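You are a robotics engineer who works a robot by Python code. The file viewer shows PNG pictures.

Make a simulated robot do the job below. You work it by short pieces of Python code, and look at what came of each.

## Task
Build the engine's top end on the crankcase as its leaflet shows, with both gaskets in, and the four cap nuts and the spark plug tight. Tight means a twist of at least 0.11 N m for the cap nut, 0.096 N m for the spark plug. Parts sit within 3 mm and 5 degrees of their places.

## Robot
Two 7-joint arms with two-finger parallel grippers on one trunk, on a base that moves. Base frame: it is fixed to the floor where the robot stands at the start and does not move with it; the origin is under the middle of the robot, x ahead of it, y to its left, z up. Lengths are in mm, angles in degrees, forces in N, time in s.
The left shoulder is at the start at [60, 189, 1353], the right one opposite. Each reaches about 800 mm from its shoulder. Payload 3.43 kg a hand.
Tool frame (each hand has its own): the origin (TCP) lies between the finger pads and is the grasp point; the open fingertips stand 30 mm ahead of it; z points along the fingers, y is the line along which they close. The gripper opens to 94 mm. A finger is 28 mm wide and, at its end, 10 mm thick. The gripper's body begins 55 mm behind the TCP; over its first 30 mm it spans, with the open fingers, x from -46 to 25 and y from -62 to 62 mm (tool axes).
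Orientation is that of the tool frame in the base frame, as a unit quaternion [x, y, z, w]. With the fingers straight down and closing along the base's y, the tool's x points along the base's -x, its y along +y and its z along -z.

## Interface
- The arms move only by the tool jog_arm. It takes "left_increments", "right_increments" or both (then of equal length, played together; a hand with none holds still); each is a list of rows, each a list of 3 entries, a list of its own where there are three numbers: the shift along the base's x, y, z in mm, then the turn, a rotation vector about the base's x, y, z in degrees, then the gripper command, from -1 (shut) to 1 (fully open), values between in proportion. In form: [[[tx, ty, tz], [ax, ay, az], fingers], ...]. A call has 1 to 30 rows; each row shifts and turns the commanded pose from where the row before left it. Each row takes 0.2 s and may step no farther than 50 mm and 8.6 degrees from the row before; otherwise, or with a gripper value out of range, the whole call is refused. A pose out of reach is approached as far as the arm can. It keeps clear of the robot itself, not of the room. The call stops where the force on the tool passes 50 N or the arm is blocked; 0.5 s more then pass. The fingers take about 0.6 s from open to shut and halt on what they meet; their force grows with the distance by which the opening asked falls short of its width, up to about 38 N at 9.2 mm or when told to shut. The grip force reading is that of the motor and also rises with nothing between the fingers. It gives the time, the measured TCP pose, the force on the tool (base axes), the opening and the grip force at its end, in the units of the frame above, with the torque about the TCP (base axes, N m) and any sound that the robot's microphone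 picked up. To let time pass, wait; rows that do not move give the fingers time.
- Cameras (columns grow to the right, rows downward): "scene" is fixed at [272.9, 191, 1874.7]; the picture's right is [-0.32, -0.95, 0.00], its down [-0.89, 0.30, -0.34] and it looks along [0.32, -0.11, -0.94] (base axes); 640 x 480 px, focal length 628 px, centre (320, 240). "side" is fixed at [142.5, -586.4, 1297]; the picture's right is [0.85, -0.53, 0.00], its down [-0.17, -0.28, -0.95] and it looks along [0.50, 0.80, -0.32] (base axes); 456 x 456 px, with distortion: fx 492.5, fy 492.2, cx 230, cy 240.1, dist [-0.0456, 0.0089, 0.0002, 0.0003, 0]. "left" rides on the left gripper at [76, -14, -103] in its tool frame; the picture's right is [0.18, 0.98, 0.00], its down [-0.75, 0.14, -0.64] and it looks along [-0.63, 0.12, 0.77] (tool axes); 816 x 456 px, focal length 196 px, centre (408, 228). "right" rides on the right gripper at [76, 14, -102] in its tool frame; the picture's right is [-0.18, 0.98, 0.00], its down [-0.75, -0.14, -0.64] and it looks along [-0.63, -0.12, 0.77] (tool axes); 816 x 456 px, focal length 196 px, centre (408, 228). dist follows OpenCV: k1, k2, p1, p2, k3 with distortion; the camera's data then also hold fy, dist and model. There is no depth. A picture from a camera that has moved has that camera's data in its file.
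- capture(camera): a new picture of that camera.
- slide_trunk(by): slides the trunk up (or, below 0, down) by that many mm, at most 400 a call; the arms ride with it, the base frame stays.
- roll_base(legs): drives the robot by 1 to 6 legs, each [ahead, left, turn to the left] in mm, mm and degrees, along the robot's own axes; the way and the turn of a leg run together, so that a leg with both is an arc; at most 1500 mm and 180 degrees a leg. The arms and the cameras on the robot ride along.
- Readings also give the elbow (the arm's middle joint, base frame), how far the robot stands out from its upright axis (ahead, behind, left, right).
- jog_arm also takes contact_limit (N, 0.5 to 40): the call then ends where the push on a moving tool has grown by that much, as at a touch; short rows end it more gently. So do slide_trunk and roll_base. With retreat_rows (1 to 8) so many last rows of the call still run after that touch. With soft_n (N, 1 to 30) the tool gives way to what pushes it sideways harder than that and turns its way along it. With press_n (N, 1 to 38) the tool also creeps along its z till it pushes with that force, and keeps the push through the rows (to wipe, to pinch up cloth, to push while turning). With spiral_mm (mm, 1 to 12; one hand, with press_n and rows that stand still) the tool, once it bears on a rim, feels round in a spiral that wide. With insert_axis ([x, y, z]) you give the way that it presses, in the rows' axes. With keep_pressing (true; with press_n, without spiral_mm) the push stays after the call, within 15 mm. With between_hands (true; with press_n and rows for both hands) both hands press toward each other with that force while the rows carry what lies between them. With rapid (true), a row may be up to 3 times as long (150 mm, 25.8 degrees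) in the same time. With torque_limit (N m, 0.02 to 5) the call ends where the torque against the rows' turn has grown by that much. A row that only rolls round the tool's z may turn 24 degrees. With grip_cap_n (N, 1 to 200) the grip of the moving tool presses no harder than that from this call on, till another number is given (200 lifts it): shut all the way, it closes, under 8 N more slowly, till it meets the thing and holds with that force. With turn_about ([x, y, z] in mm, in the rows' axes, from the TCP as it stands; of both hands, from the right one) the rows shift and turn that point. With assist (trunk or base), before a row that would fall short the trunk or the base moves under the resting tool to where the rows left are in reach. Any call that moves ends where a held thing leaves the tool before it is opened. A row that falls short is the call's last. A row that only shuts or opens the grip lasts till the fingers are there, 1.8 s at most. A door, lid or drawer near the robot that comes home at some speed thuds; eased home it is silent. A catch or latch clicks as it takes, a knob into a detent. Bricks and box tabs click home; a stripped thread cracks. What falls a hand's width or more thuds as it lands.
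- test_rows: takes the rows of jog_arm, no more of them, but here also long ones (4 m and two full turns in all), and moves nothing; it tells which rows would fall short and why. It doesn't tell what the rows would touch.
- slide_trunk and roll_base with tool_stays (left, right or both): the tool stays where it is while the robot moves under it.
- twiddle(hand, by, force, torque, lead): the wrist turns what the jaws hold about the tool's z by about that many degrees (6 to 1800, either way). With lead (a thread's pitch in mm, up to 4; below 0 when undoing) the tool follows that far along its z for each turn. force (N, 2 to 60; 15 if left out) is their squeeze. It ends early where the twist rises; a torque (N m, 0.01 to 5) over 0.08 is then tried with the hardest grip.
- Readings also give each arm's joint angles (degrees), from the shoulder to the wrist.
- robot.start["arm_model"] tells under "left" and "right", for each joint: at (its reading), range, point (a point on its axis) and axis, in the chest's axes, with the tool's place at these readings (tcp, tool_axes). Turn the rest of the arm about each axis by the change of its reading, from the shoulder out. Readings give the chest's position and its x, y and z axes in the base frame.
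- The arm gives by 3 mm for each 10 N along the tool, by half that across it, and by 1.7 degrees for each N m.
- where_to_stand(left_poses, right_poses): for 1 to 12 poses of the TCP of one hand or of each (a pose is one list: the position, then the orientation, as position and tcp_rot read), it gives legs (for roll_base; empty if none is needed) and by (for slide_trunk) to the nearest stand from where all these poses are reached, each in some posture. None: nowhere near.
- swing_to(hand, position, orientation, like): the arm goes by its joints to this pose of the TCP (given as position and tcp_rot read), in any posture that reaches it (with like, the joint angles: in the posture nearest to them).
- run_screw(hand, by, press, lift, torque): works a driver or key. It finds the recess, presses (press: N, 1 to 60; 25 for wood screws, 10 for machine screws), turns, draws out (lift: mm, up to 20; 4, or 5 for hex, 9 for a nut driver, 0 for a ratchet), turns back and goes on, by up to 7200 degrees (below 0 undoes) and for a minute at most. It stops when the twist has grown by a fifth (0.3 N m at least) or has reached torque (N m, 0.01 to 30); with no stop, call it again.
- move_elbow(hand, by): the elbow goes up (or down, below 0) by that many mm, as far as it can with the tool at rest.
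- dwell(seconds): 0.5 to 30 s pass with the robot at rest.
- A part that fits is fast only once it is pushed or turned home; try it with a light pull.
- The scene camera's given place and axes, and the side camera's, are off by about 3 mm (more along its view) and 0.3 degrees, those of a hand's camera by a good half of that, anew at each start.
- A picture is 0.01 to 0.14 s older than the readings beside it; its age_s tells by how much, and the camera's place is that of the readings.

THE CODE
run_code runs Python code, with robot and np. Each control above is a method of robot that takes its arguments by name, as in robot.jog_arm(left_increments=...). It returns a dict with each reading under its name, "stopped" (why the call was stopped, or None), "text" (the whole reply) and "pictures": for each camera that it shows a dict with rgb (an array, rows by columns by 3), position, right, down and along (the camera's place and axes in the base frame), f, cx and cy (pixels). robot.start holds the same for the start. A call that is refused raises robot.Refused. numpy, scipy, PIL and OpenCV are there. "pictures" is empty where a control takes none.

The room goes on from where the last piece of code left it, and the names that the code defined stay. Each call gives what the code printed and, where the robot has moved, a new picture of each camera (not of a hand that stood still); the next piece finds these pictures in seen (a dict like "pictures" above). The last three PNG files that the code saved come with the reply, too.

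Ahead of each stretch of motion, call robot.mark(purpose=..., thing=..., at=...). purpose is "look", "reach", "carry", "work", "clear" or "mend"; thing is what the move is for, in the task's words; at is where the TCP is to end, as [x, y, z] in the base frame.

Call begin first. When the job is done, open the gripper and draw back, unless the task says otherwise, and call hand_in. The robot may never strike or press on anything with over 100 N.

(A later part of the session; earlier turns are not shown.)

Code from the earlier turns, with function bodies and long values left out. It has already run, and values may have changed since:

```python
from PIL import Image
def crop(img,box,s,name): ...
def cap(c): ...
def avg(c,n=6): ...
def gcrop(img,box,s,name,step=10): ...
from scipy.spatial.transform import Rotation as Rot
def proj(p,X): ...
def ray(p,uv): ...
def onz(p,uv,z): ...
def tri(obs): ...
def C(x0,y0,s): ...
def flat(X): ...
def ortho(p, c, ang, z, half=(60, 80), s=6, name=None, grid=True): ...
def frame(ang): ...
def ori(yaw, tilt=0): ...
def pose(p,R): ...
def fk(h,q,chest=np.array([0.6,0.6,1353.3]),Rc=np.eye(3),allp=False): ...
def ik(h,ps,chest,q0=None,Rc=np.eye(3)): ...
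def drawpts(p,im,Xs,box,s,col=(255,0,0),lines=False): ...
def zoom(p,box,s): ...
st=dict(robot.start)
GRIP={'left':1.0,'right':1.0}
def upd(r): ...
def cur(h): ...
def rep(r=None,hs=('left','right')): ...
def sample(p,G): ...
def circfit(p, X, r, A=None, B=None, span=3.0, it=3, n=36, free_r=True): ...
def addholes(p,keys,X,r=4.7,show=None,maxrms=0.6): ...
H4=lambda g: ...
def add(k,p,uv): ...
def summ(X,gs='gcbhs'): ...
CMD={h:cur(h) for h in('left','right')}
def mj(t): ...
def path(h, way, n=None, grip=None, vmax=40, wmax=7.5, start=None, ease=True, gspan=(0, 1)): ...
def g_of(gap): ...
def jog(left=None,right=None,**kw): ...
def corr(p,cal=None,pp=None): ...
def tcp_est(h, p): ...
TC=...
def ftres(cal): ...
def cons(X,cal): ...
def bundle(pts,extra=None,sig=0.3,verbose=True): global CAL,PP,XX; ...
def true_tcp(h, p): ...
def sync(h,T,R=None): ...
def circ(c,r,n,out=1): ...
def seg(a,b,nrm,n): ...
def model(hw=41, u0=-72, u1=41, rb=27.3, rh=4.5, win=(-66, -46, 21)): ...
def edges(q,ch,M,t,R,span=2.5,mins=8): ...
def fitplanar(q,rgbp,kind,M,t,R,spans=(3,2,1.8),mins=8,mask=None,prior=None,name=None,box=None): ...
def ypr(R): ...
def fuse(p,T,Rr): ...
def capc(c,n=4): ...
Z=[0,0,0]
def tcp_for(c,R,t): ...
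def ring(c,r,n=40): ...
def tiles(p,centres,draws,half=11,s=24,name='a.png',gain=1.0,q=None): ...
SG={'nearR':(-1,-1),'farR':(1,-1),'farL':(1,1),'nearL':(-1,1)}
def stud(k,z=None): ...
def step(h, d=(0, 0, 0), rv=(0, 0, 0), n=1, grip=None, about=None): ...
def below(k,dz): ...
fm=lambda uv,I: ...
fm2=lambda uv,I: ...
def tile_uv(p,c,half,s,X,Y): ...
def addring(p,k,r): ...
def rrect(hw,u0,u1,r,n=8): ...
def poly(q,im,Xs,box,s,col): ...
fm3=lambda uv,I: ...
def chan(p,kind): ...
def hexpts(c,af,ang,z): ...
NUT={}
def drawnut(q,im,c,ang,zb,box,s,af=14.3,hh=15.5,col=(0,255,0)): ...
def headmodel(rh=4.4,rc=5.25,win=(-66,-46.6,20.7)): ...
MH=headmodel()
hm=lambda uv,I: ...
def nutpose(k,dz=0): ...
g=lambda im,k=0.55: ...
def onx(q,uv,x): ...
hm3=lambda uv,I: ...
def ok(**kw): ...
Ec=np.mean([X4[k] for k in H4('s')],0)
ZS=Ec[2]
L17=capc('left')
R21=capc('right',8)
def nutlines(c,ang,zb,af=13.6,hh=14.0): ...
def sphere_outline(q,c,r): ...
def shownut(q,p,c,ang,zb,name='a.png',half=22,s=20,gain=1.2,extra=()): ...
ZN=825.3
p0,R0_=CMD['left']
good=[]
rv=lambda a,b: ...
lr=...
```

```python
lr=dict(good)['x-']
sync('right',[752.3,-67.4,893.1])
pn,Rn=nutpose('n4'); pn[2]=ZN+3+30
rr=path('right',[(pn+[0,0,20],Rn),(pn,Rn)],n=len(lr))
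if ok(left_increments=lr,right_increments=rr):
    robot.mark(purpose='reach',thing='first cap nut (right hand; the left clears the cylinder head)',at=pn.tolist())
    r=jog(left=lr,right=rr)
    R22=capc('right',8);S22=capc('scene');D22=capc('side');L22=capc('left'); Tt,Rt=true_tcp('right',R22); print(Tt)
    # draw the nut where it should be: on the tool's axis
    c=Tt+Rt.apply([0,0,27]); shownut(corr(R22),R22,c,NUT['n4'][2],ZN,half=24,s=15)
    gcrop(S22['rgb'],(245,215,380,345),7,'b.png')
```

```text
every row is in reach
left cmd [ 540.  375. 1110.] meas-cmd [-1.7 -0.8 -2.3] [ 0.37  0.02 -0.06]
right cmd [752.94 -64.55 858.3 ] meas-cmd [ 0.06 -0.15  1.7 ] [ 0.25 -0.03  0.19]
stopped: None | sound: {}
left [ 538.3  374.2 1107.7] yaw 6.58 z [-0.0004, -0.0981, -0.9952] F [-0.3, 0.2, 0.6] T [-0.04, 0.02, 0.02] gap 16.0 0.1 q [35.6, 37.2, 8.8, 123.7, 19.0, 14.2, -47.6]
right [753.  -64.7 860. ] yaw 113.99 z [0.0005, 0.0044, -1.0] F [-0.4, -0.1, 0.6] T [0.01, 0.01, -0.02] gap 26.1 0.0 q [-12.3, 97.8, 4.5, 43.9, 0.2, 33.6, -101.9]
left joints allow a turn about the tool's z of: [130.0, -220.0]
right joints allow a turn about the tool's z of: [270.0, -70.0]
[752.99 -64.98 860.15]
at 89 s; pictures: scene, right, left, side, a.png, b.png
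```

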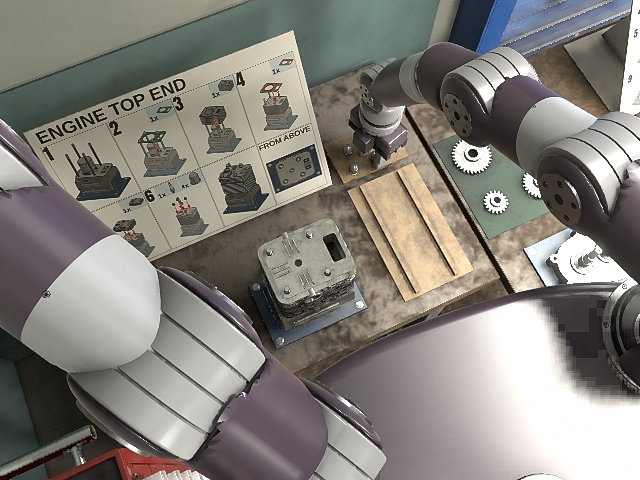

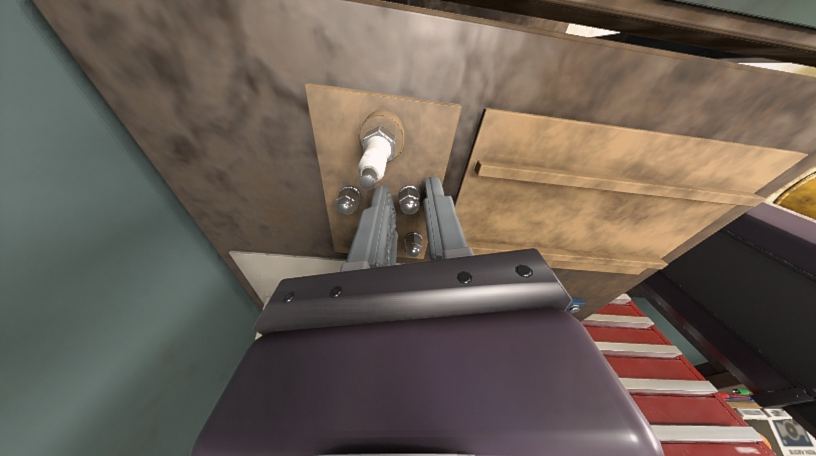

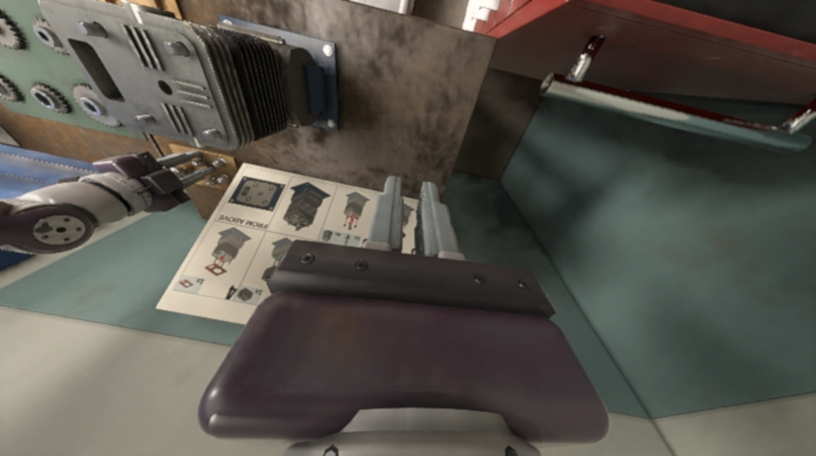

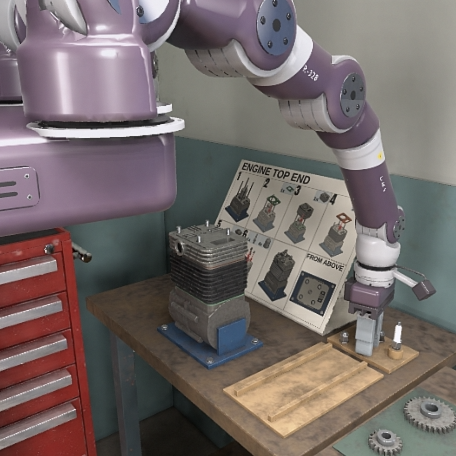

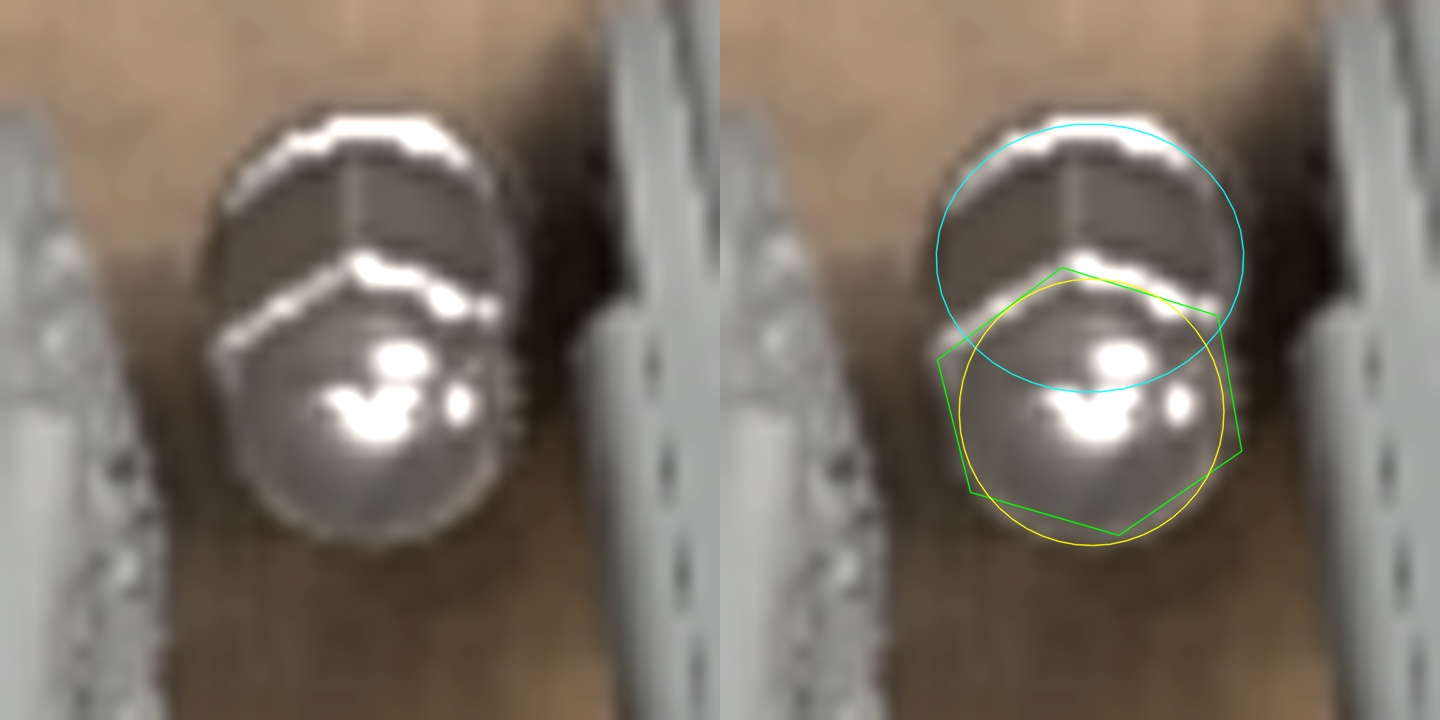

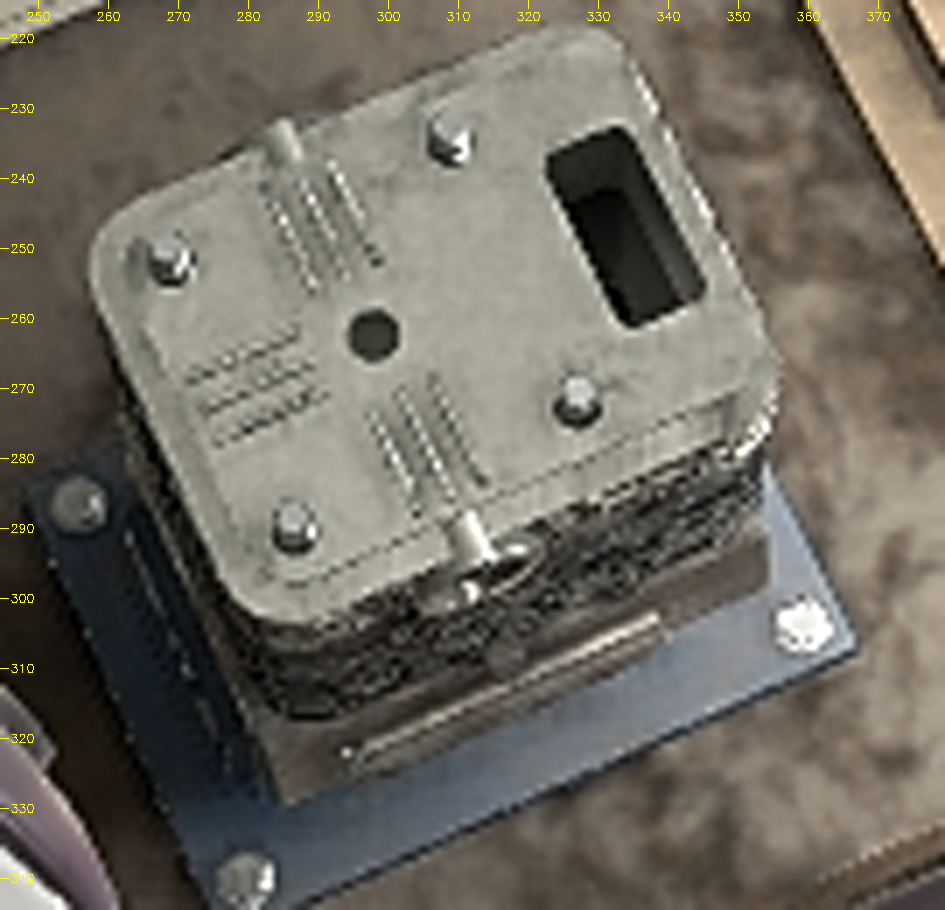

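```python
EY=6.6; ex,ey=frame(EY); A2=30.95
r=jog(right=[[Z,Z,-1.0]],grip_cap_n=25)
R23=capc('right',8); QT=corr(TC['right'])
NB=34.3   # nut base along the tool's z
def carry_path(k,Rr,zh):
    p0,R0_=CMD['right']; s_=stud(k) if k in SG else Ec.copy(); tgt=np.array([s_[0],s_[1],zh])
    mid=p0+(tgt-p0)*0.45; mid[2]=zh+5; mid[1]=min(mid[1],10)
    pre=tgt+(mid-tgt)*0.25; pre[2]=zh+16
    return tgt,path('right',[(p0+[0,0,30],R0_),(p0+[-14,-2,105],R0_),(mid,Rr),(pre,Rr),(tgt,Rr)],vmax=38)
Rn=ori(105); tgt,rr=carry_path('farL',Rn,ZS+6+NB); print(len(rr))
if ok(right_increments=rr):
    robot.mark(purpose='carry',thing='first cap nut',at=tgt.tolist())
    r=jog(right=rr)
    R24=capc('right',8);D24=capc('side');L24=capc('left'); Tt,Rt=true_tcp('right',R24); print(Tt,stud('farL'))
    box=(375,150,445,225);s=10
    a=zoom(R23,box,s); b=np.clip(zoom(R24,box,s)*1.3,0,255).astype(np.uint8)
    for im in(a,b):
        poly(QT,im,ring([0,0,NB],8.2),box,s,(0,255,255)); poly(QT,im,sphere_outline(QT,[0,0,NB-14.6],6.4),box,s,(255,255,0))
    poly(corr(R24),b,ring(stud('farL'),3.1),box,s,(255,0,0)); poly(corr(R24),b,ring(stud('farL',1024.5),4.4),box,s,(255,0,0))
    Image.fromarray(np.hstack([a,b])).save('a.png')
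    gcrop(D24['rgb'],(170,185,245,250),12,'b.png')
```

```text
right cmd [752.94 -64.55 858.3 ] meas-cmd [-0.44  0.55  0.1 ] [ 0.    0.   -0.13]
stopped: None | sound: {}
right [752.5 -64.  858.4] yaw 113.67 z [0.0, 0.0, -1.0] F [-0.1, -0.1, -0.4] T [-0.02, 0.03, -0.03] gap 15.1 22.9 q [-12.3, 98.1, 4.4, 43.6, 0.0, 33.8, -101.3]
right joints allow a turn about the tool's z of: [270.0, -70.0]
14
every row is in reach
right cmd [ 567.    176.54 1075.29] meas-cmd [ 0.3   0.16 -0.79] [-0.09  0.07  0.27]
stopped: None | sound: {}
right [ 567.3  176.7 1074.5] yaw 105.27 z [-0.0012, -0.0016, -1.0] F [-1.1, -0.2, 0.2] T [0.03, -0.02, -0.02] gap 15.1 23.2 q [-50.1, 48.9, 15.7, 84.1, 0.1, 31.1, -55.1]
right joints allow a turn about the tool's z of: [220.0, -110.0]
[ 566.96  177.   1074.84] [ 567.    176.54 1034.99]
at 93 s; pictures: scene, right, side, a.png, b.png
```

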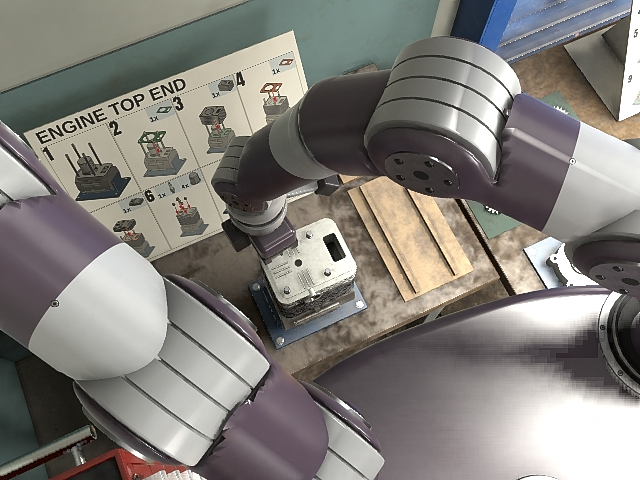

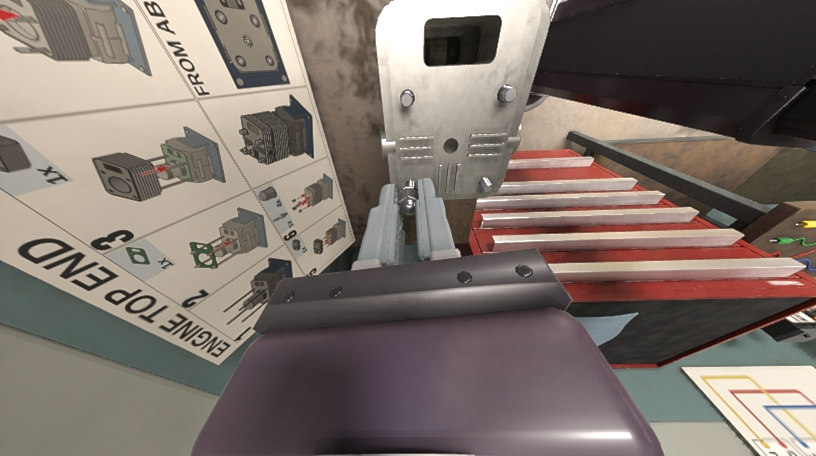

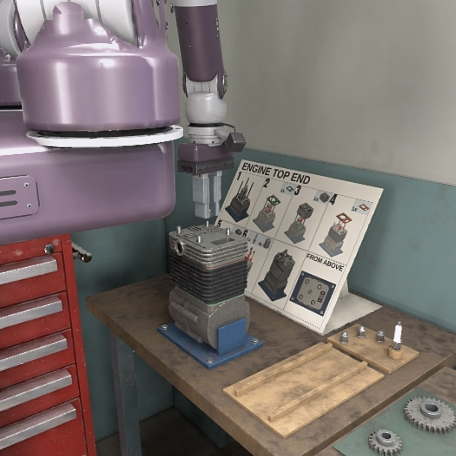

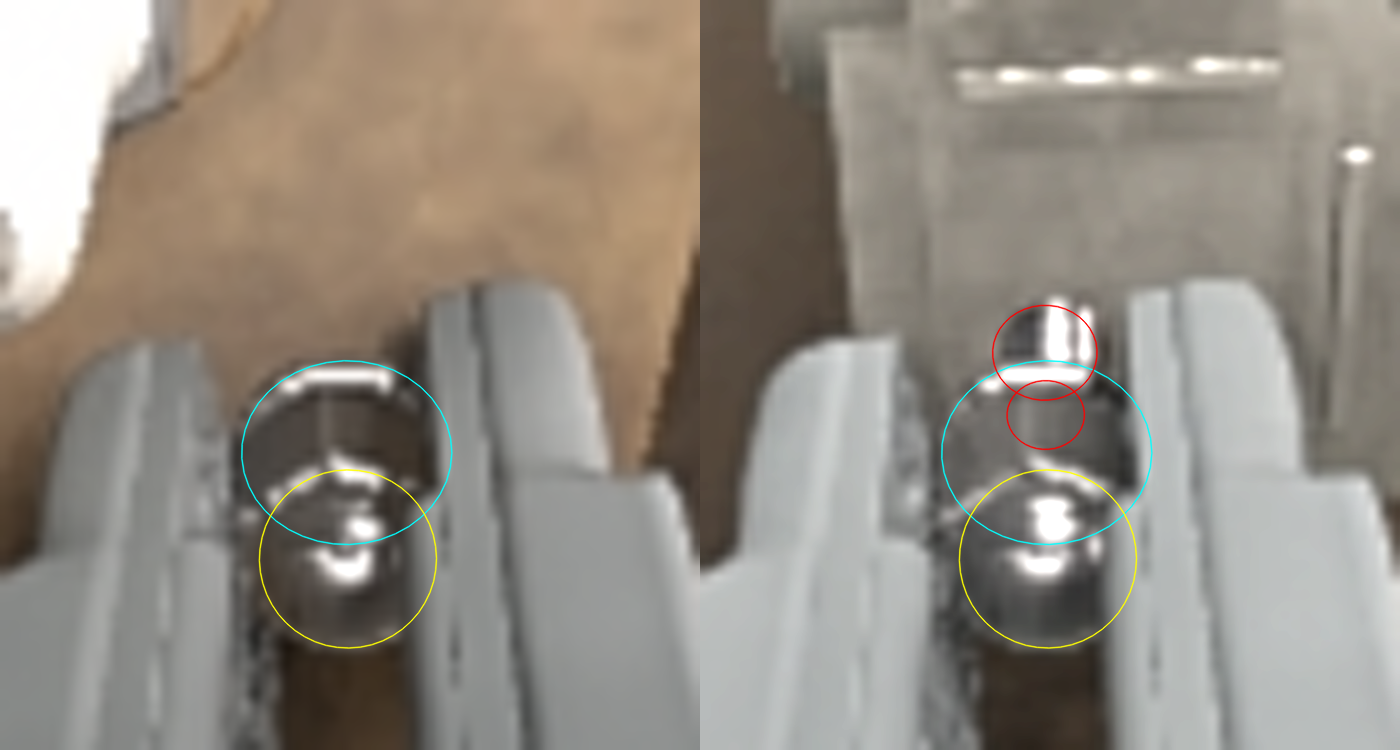

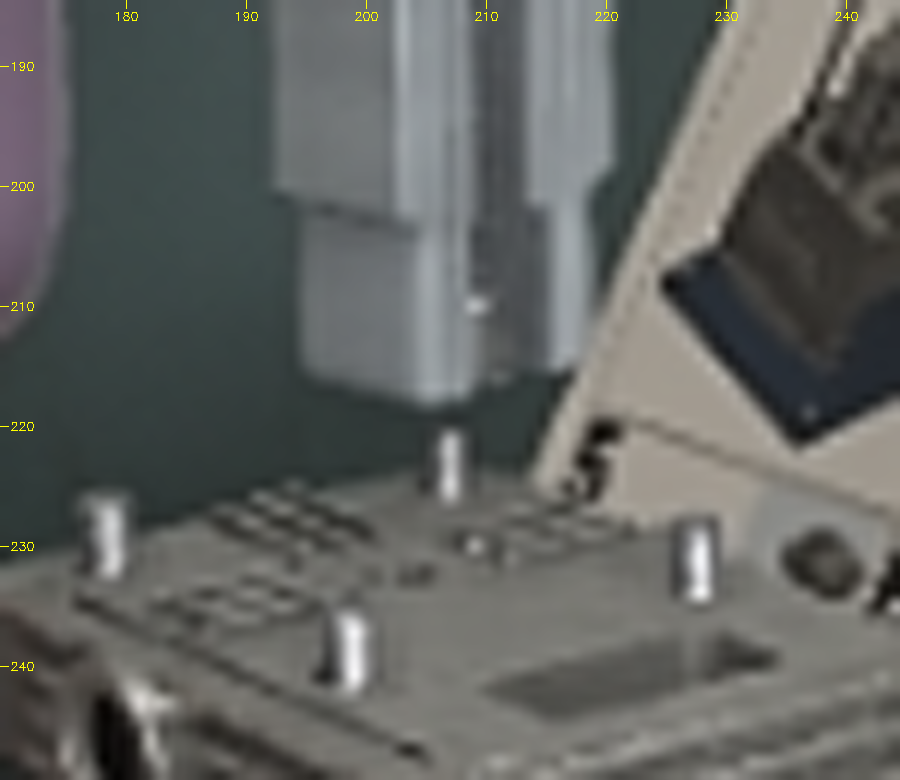

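```python
ZH=1024.8; NB=33.3
Rpart=Rot.from_euler('z',EY,degrees=True)
def headfit(p,c0=None,name=None,prior=(3,3,1.0,.15,.15,.3),mask=None):
    c0=np.array([Ec[0],Ec[1],ZH]) if c0 is None else c0
    m=lambda uv,I:((I==0)|(I>=5))&(uv[:,1]<240)&(mask(uv,I) if mask else True)
    return fitplanar(corr(p),p,'bright',MH,c0,Rpart,spans=(3,2,1.8),mins=20,mask=m,name=name,prior=np.array(prior))
t,R=headfit(R24,name='a.png'); print(t,ypr(R),Ec)
t2,R2_=headfit(S22); print('scene',t2,ypr(R2_))
tiles(R24,[stud(k) for k in('farR','nearR','nearL')],[[(ring(stud(k),3.1),(255,255,0)),(ring(stud(k,ZH),4.4),(0,255,255))] for k in('farR','nearR','nearL')],half=13,s=18,name='b.png',gain=1.1)
```

```text
fit n 48 rms px 0.15 bias -0.34 groups [-0.23, None, None, None, None, -0.15, -0.17, -0.21, -0.17]
[ 538.82  142.8  1023.11] yaw 6.58 normal [-0.02  0.02] [ 539.81  142.24 1034.99]
fit n 6 rms px 0.19 bias 0.02 groups [None, None, None, None, None, 0.03, None, -0.02, None]
scene [ 539.52  142.43 1024.79] yaw 6.58 normal [ 0. -0.]
at 93 s; pictures: a.png, b.png
```

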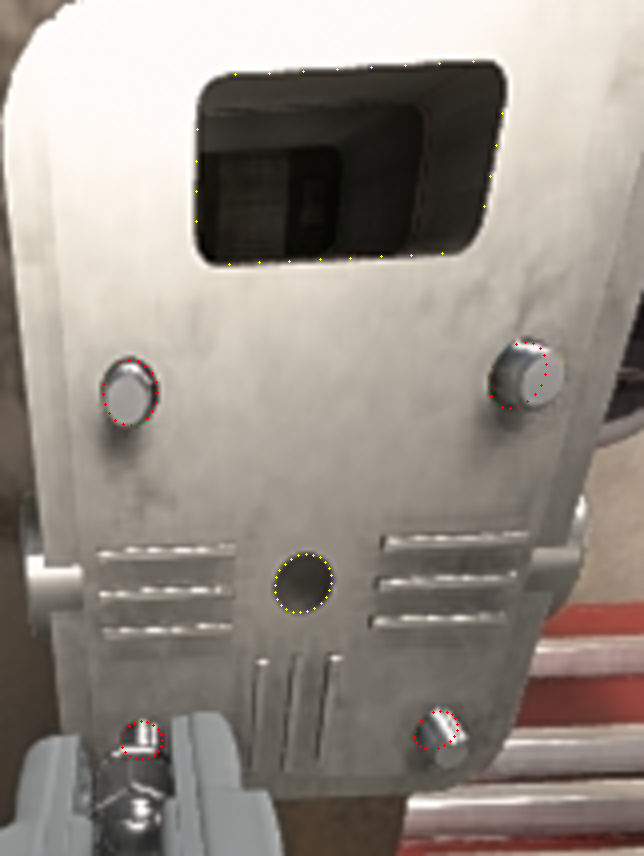

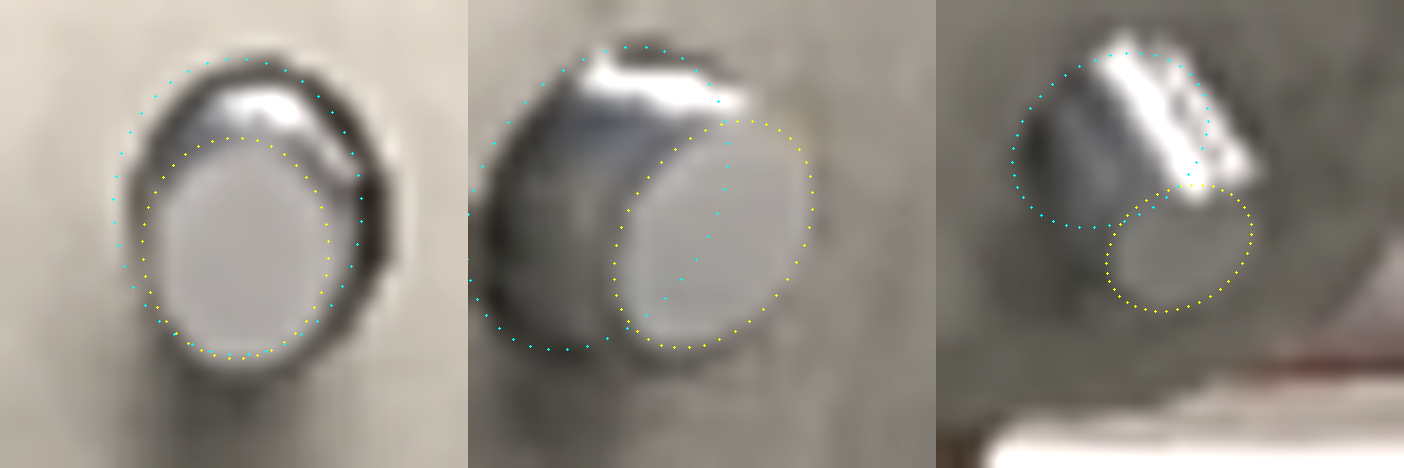

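```python
r=jog(right=step('right',(-0.1,-0.3,-3))+step('right',(0,0,-13),n=9),contact_limit=4)
R25=capc('right',6);D25=capc('side')
box=(375,150,445,225);s=10
b=np.clip(zoom(R25,box,s)*1.3,0,255).astype(np.uint8)
poly(QT,b,ring([0,0,NB],8.2),box,s,(0,255,255)); poly(QT,b,sphere_outline(QT,[0,0,NB-14.6],6.4),box,s,(255,255,0))
Image.fromarray(b).save('a.png'); gcrop(D25['rgb'],(170,185,245,250),12,'b.png')
print('nut base z',true_tcp('right',R25)[0][2]-NB)
```

```text
right cmd [ 565.6  177.7 1062.3] meas-cmd [0. 0. 0.] [0. 0. 0.]
stopped: stopped in row 10 (right hand): the force on the tool changed by as much as was asked; the commanded pose now lies on the row's line, as far along as the tool got | sound: {}
right [ 565.6  177.7 1062.3] yaw 105.27 z [-0.0016, 0.0012, -1.0] F [-1.9, 3.2, 0.2] T [0.03, 0.05, -0.02] gap 15.1 23.2 q [-50.0, 50.6, 16.3, 83.2, 0.4, 29.7, -55.4]
right joints allow a turn about the tool's z of: [220.0, -110.0]
stopped in row 10 (right hand): the force on the tool changed by as much as was asked; the commanded pose now lies on the row's line, as far along as the tool got
nut base z 1029.6973543670879
at 95 s; pictures: scene, right, side, a.png, b.png
```

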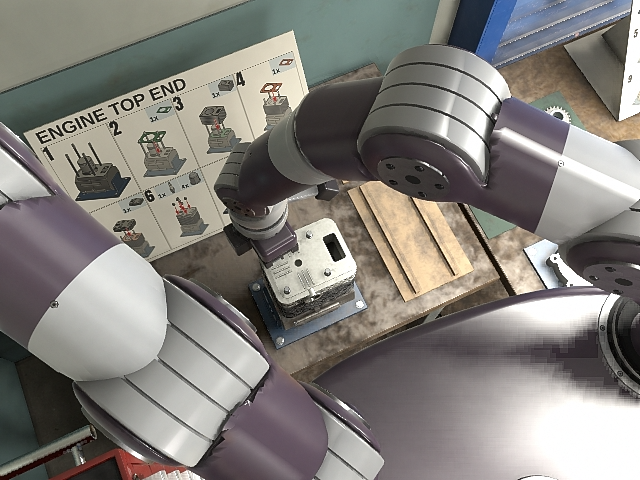

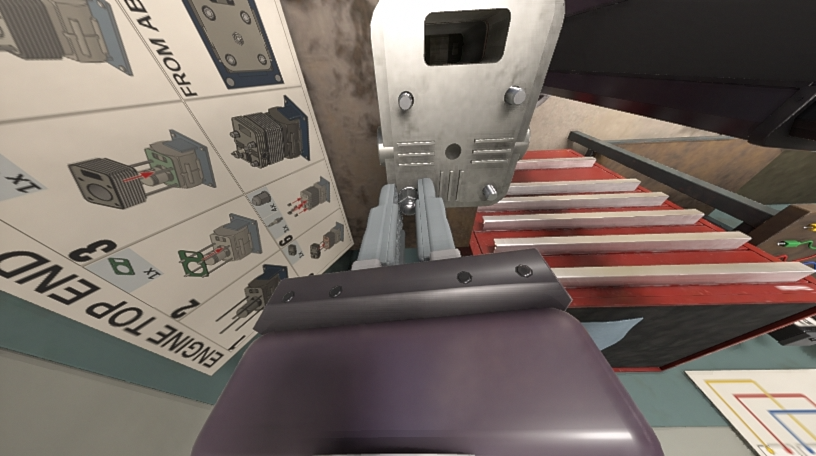

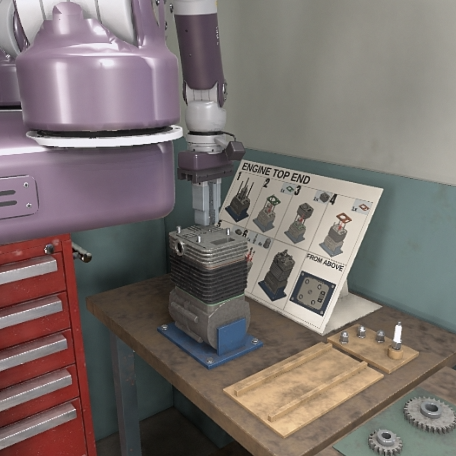

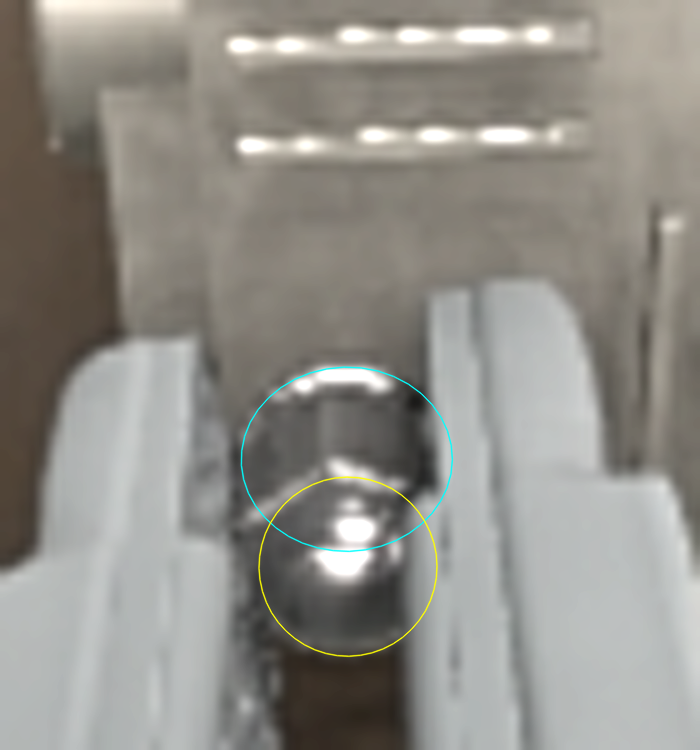

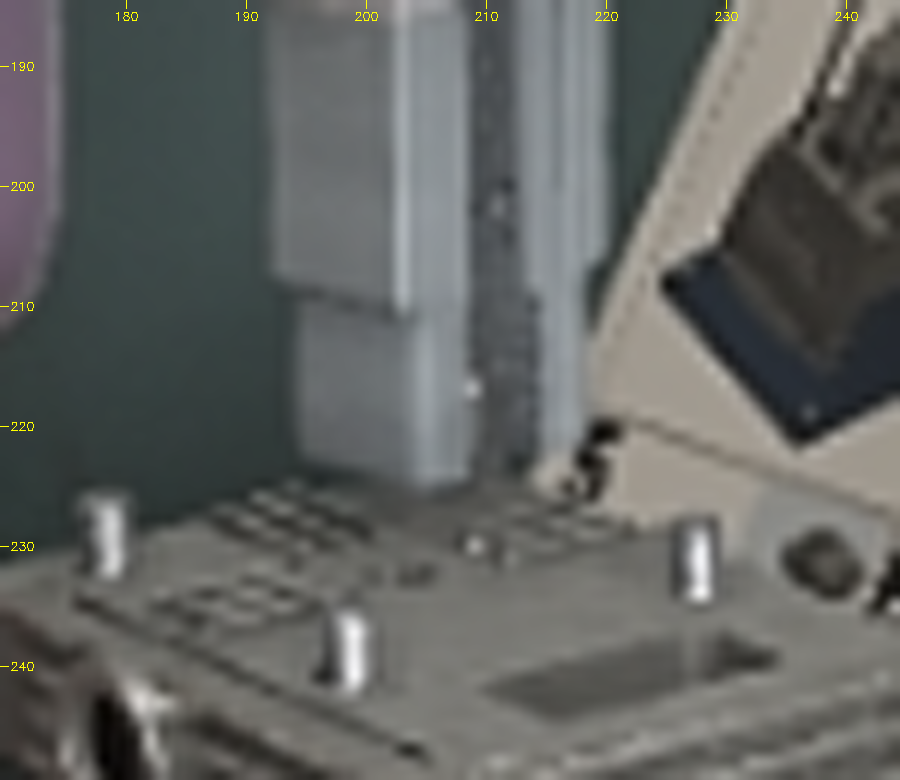

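```python
def show(r):
    print('\n'.join(l for l in r['text'].split('\n') if not l.startswith(('left','trunk travel','robot x','stands out','chest axes','right_elbow'))))
robot.mark(purpose='work',thing='first cap nut',at=[566,177.5,1058])
r=jog(right=step('right',(-0.3,0.5,-0.5))+[[Z,Z,-1.0]]*2)
r=upd(robot.twiddle(hand='right',by=720,lead=1.25,torque=0.15)); show(r); sync('right',*cur('right')); GRIP['right']=g_of(st['right_finger_gap'])
R26=capc('right',6);D26=capc('side');L26=capc('left')
def nutview(p,nb,name='a.png'):
    box=(370,150,450,230);s=9
    a=np.clip(zoom(p,box,s)*1.3,0,255).astype(np.uint8); b=a.copy()
    poly(QT,b,ring([0,0,nb],8.2),box,s,(0,255,255)); poly(QT,b,sphere_outline(QT,[0,0,nb-14.6],6.4),box,s,(255,255,0))
    Image.fromarray(np.hstack([a,b])).save(name)
nutview(R26,NB); gcrop(D26['rgb'],(170,185,245,250),12,'b.png')
```

```text
right cmd [ 565.3  178.2 1061.8] meas-cmd [ 0.3 -0.5  0.5] [ 0.16  0.02 -0.16]
stopped: None | sound: {}
right [ 565.6  177.7 1062.3] yaw 105.11 z [-0.002, 0.004, -1.0] F [-1.3, 2.1, 2.4] T [0.01, 0.05, 0.02] gap 15.1 22.8 q [-50.0, 50.7, 16.3, 83.2, 0.4, 29.8, -55.4]
right joints allow a turn about the tool's z of: [220.0, -110.0]
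time_s: 132.5
right_position: [566.5, 175.8, 1059.2]
right_tcp_rot: [0.612, 0.791, -0.003, -0.005]
right_wrist_force: [0.2, 0.5, 0.3]
right_mean force: [0.05, -0.49, -0.13]
right_ft_torque: [0.02, 0.01, -0.02]
right_finger_gap: 25.2
right_finger_force: 0.1
right_joint angles: [-49.8, 46.8, 25.3, 76.7, 0.8, 31.3, 124.6]
chest position: [220.6, 22.6, 1353.9]
fingers rolled: 720.0
strokes: 5
at 133 s; pictures: scene, right, side, a.png, b.png
```

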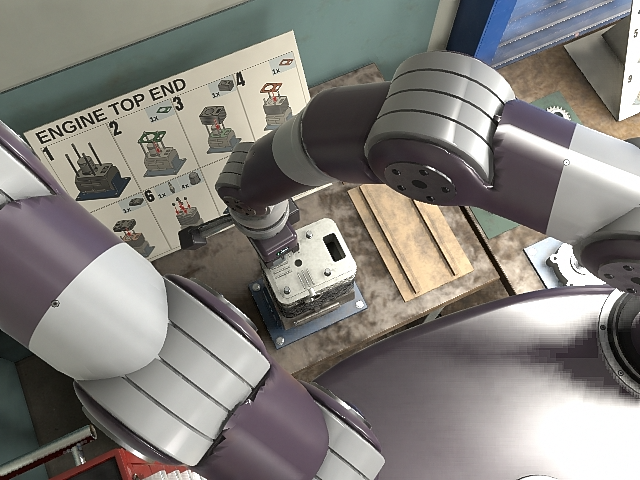

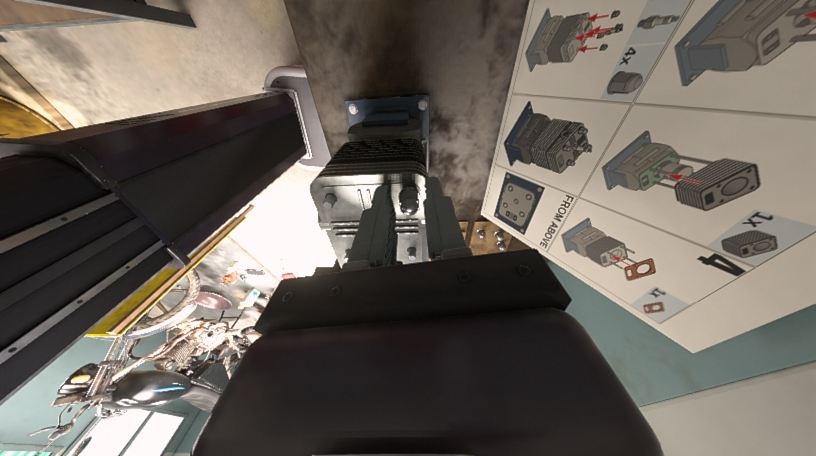

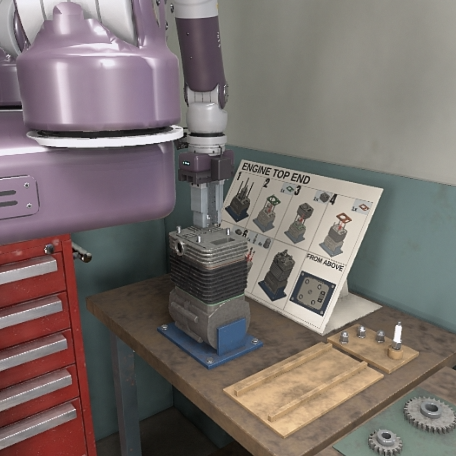

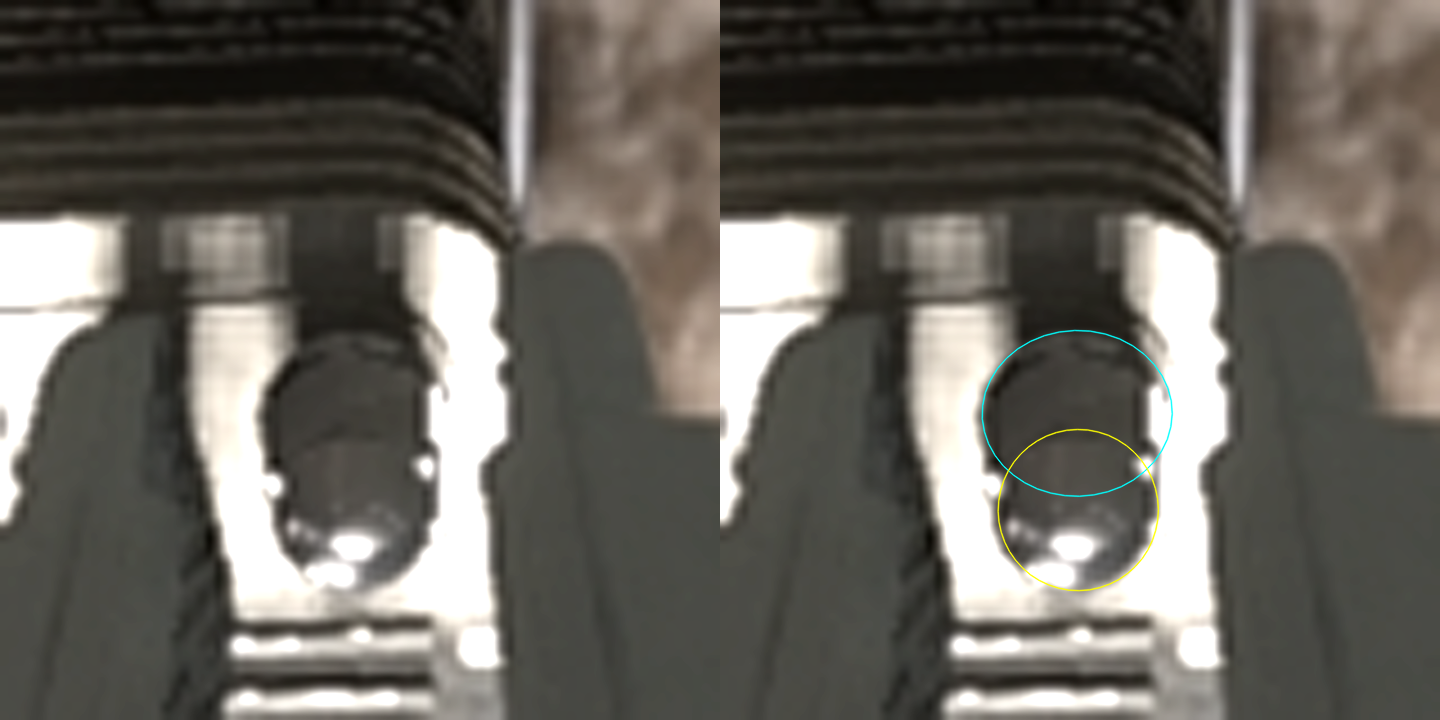

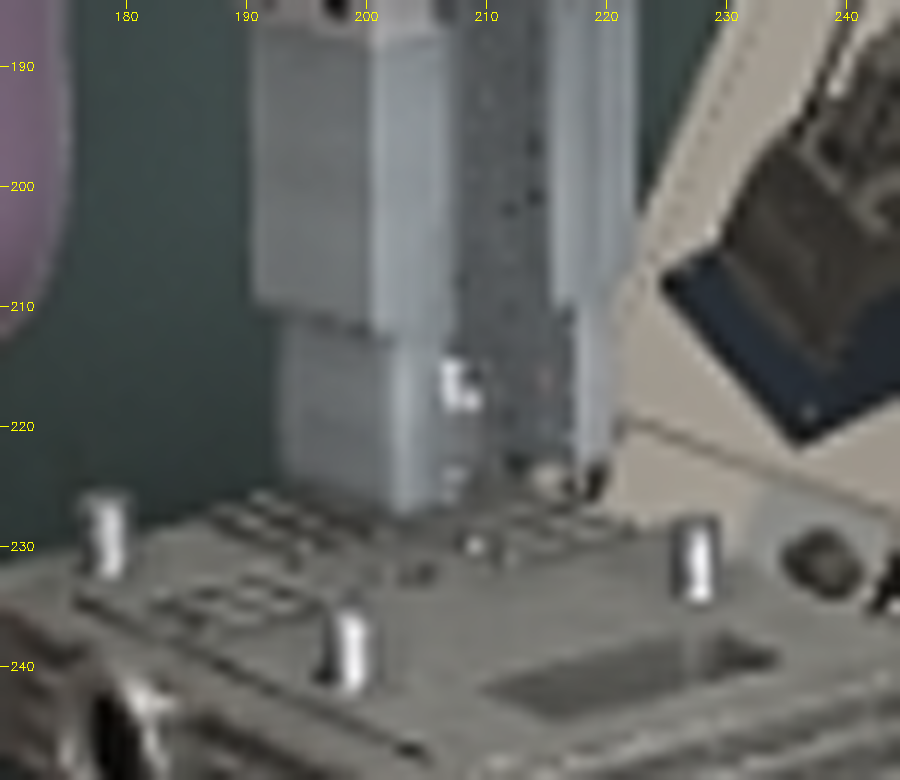

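```python
r=jog(right=step('right',(0,0.5,1.5)))
r=upd(robot.twiddle(hand='right',by=1080,lead=1.25,torque=0.15)); show(r); sync('right',*cur('right')); GRIP['right']=g_of(st['right_finger_gap'])
R27=capc('right',6);D27=capc('side');L27=capc('left')
nutview(R27,NB+1.5); gcrop(D27['rgb'],(170,185,245,250),12,'b.png')
```

```text
right cmd [ 566.5  176.3 1060.7] meas-cmd [0.2 1.2 0.9] [0. 0. 0.]
stopped: None | sound: {}
right [ 566.7  177.5 1061.6] yaw -75.46 z [-0.0116, 0.0014, -0.9999] F [0.1, -0.1, -0.7] T [0.02, 0.02, -0.02] gap 25.2 0.0 q [-49.9, 46.6, 25.2, 76.8, 0.8, 31.4, 124.7]
right joints allow a turn about the tool's z of: [40.0, -290.0]
time_s: 202.2
right_position: [567.4, 175.1, 1060.8]
right_tcp_rot: [-0.616, 0.788, -0.001, -0.009]
right_wrist_force: [0.3, -0.4, -0.4]
right_mean force: [-0.34, 0.2, -0.12]
right_ft_torque: [-0.02, 0.02, 0.01]
right_finger_gap: 25.6
right_finger_force: 0.1
right_joint angles: [-49.9, 45.6, 28.6, 73.1, 0.2, 33.6, -26.3]
chest position: [220.7, 22.5, 1353.9]
fingers rolled: 759.0
strokes: 8
stopped: the twist at the wrist rose to the torque asked for
at 202 s; pictures: scene, right, side, a.png, b.png
```

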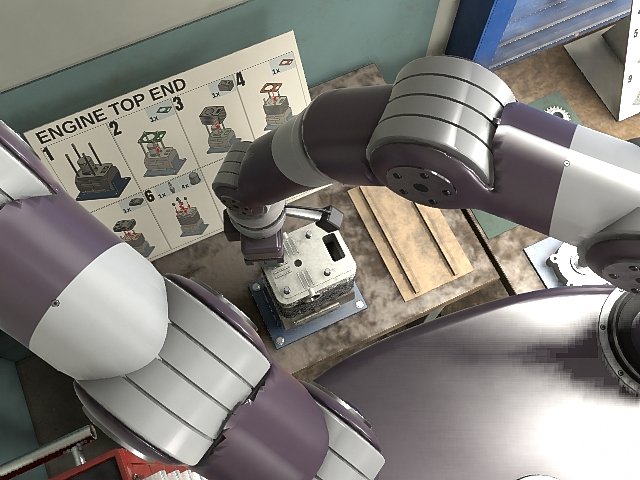

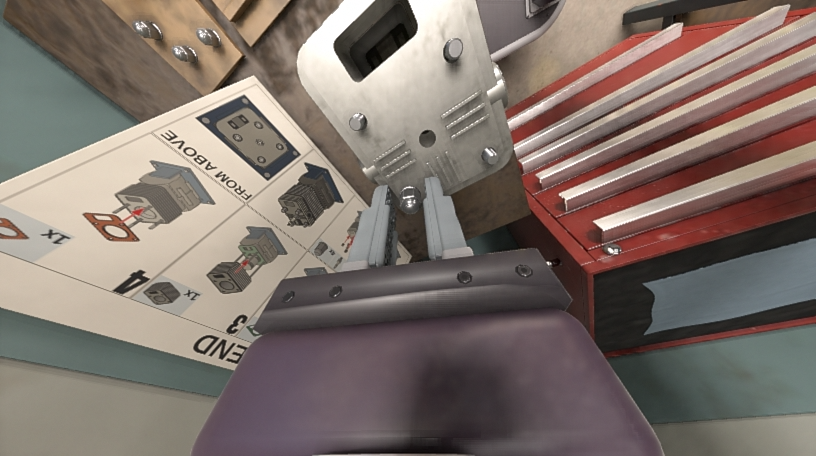

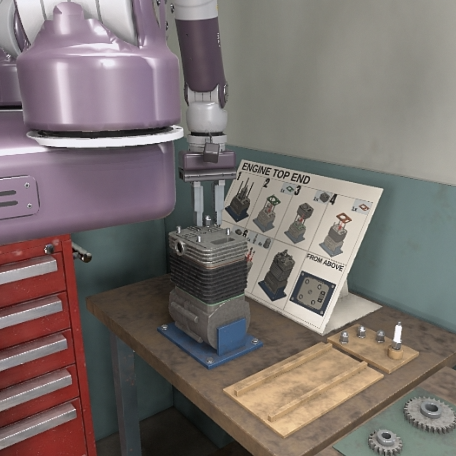

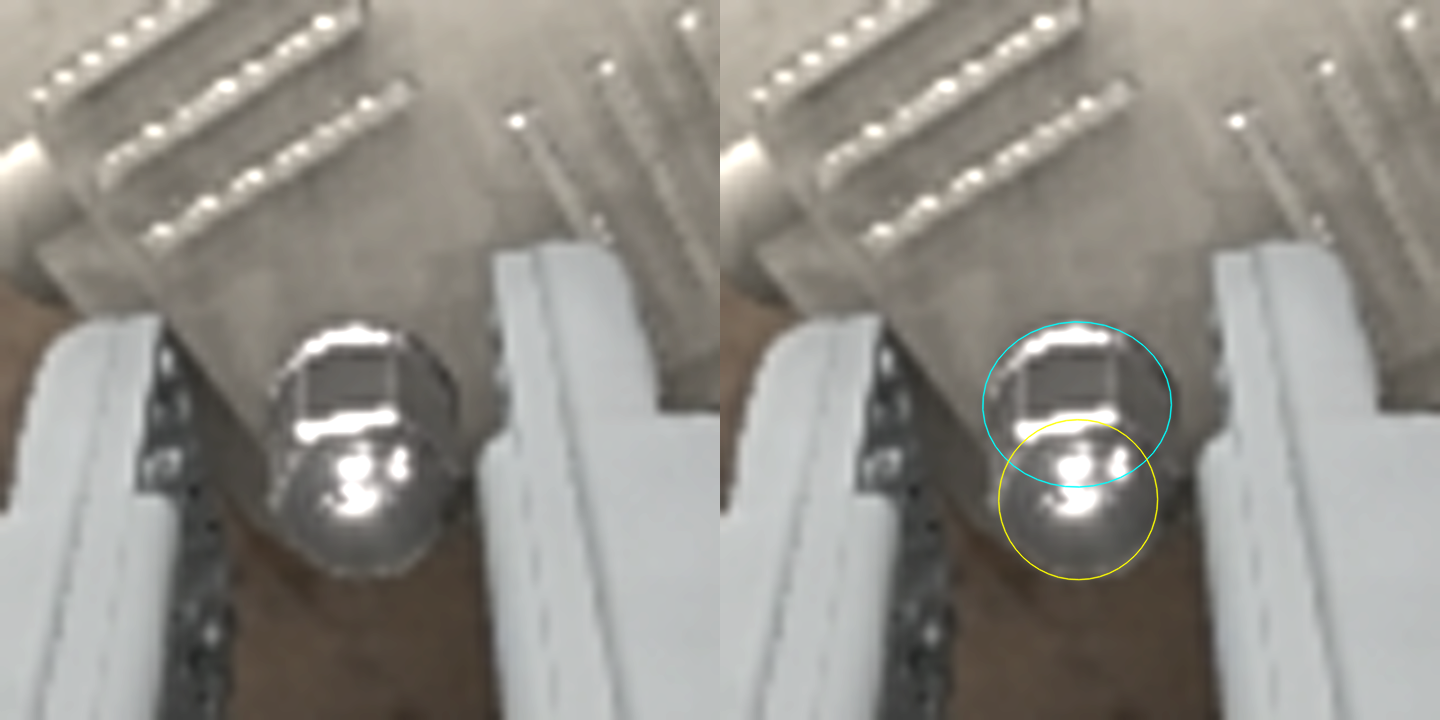

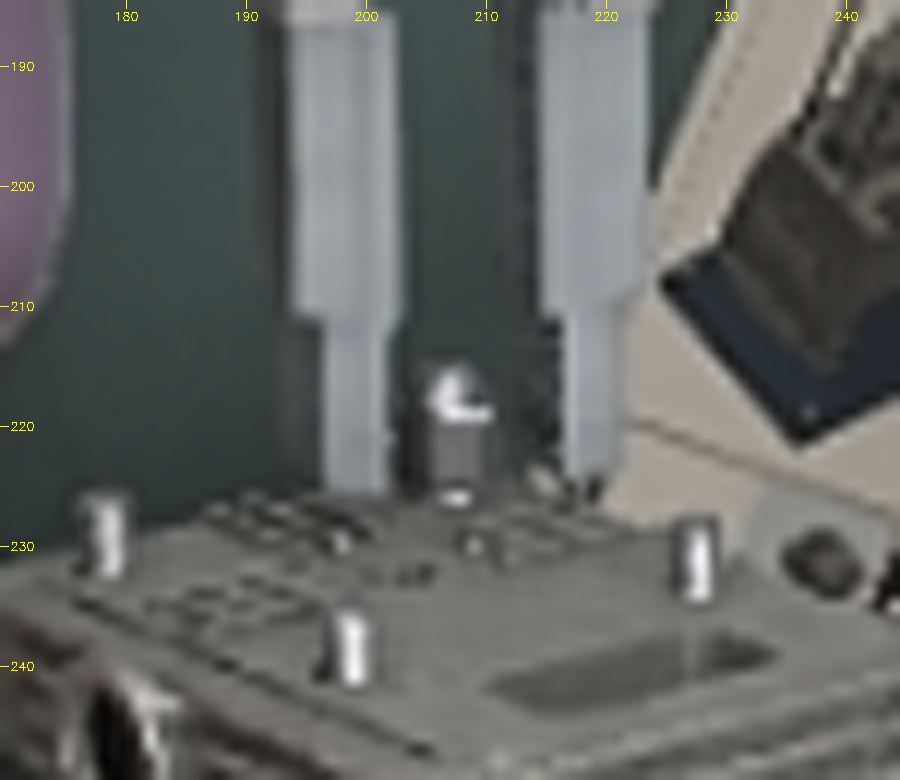

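```python
t,R=headfit(R27,prior=(3,3,3,.15,.15,.3)); print('head in this picture',t,ypr(R),true_tcp('right',R27)[0])
def seatview(p,k,name='a.png',dz=0):
    t,R=headfit(p,prior=(3,3,3,.15,.15,.3)); q=corr(p)
    off=np.array([0.5,-0.3,0])   # head sits a little off the studs' centre
    c=t+R.apply([SG[k][0]*A2,SG[k][1]*A2,0])+off
    u=proj(q,c+[0,0,10])[0]; box=(int(u[0])-30,int(u[1])-30,int(u[0])+30,int(u[1])+30); s=12
    a=np.clip(zoom(p,box,s)*1.3,0,255).astype(np.uint8); b=a.copy()
    poly(q,b,ring(c+[0,0,dz],8.2),box,s,(0,255,255)); poly(q,b,sphere_outline(q,c+[0,0,14.6+dz],6.4),box,s,(255,255,0))
    Image.fromarray(np.hstack([a,b])).save(name)
seatview(R27,'farL')
box=(195,205,222,236);s=26;q=corr(D27); a=np.clip(zoom(D27,box,s)*1.3,0,255).astype(np.uint8); b=a.copy(); c=stud('farL',1024)
poly(q,b,ring(c,8.2),box,s,(0,255,255)); poly(q,b,ring(c+[0,0,14],7.4),box,s,(0,255,0)); poly(q,b,sphere_outline(q,c+[0,0,14.6],6.4),box,s,(255,255,0))
Image.fromarray(np.hstack([a,b])).save('b.png')
```

```text
fit n 43 rms px 0.12 bias -0.40 groups [-0.25, None, None, None, None, -0.17, -0.19, -0.21, -0.12]
head in this picture [ 539.23  142.37 1024.84] yaw 6.88 normal [-0.02  0.03] [ 567.29  175.2  1061.08]
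fit n 43 rms px 0.12 bias -0.40 groups [-0.25, None, None, None, None, -0.17, -0.19, -0.21, -0.12]
at 202 s; pictures: a.png, b.png
```

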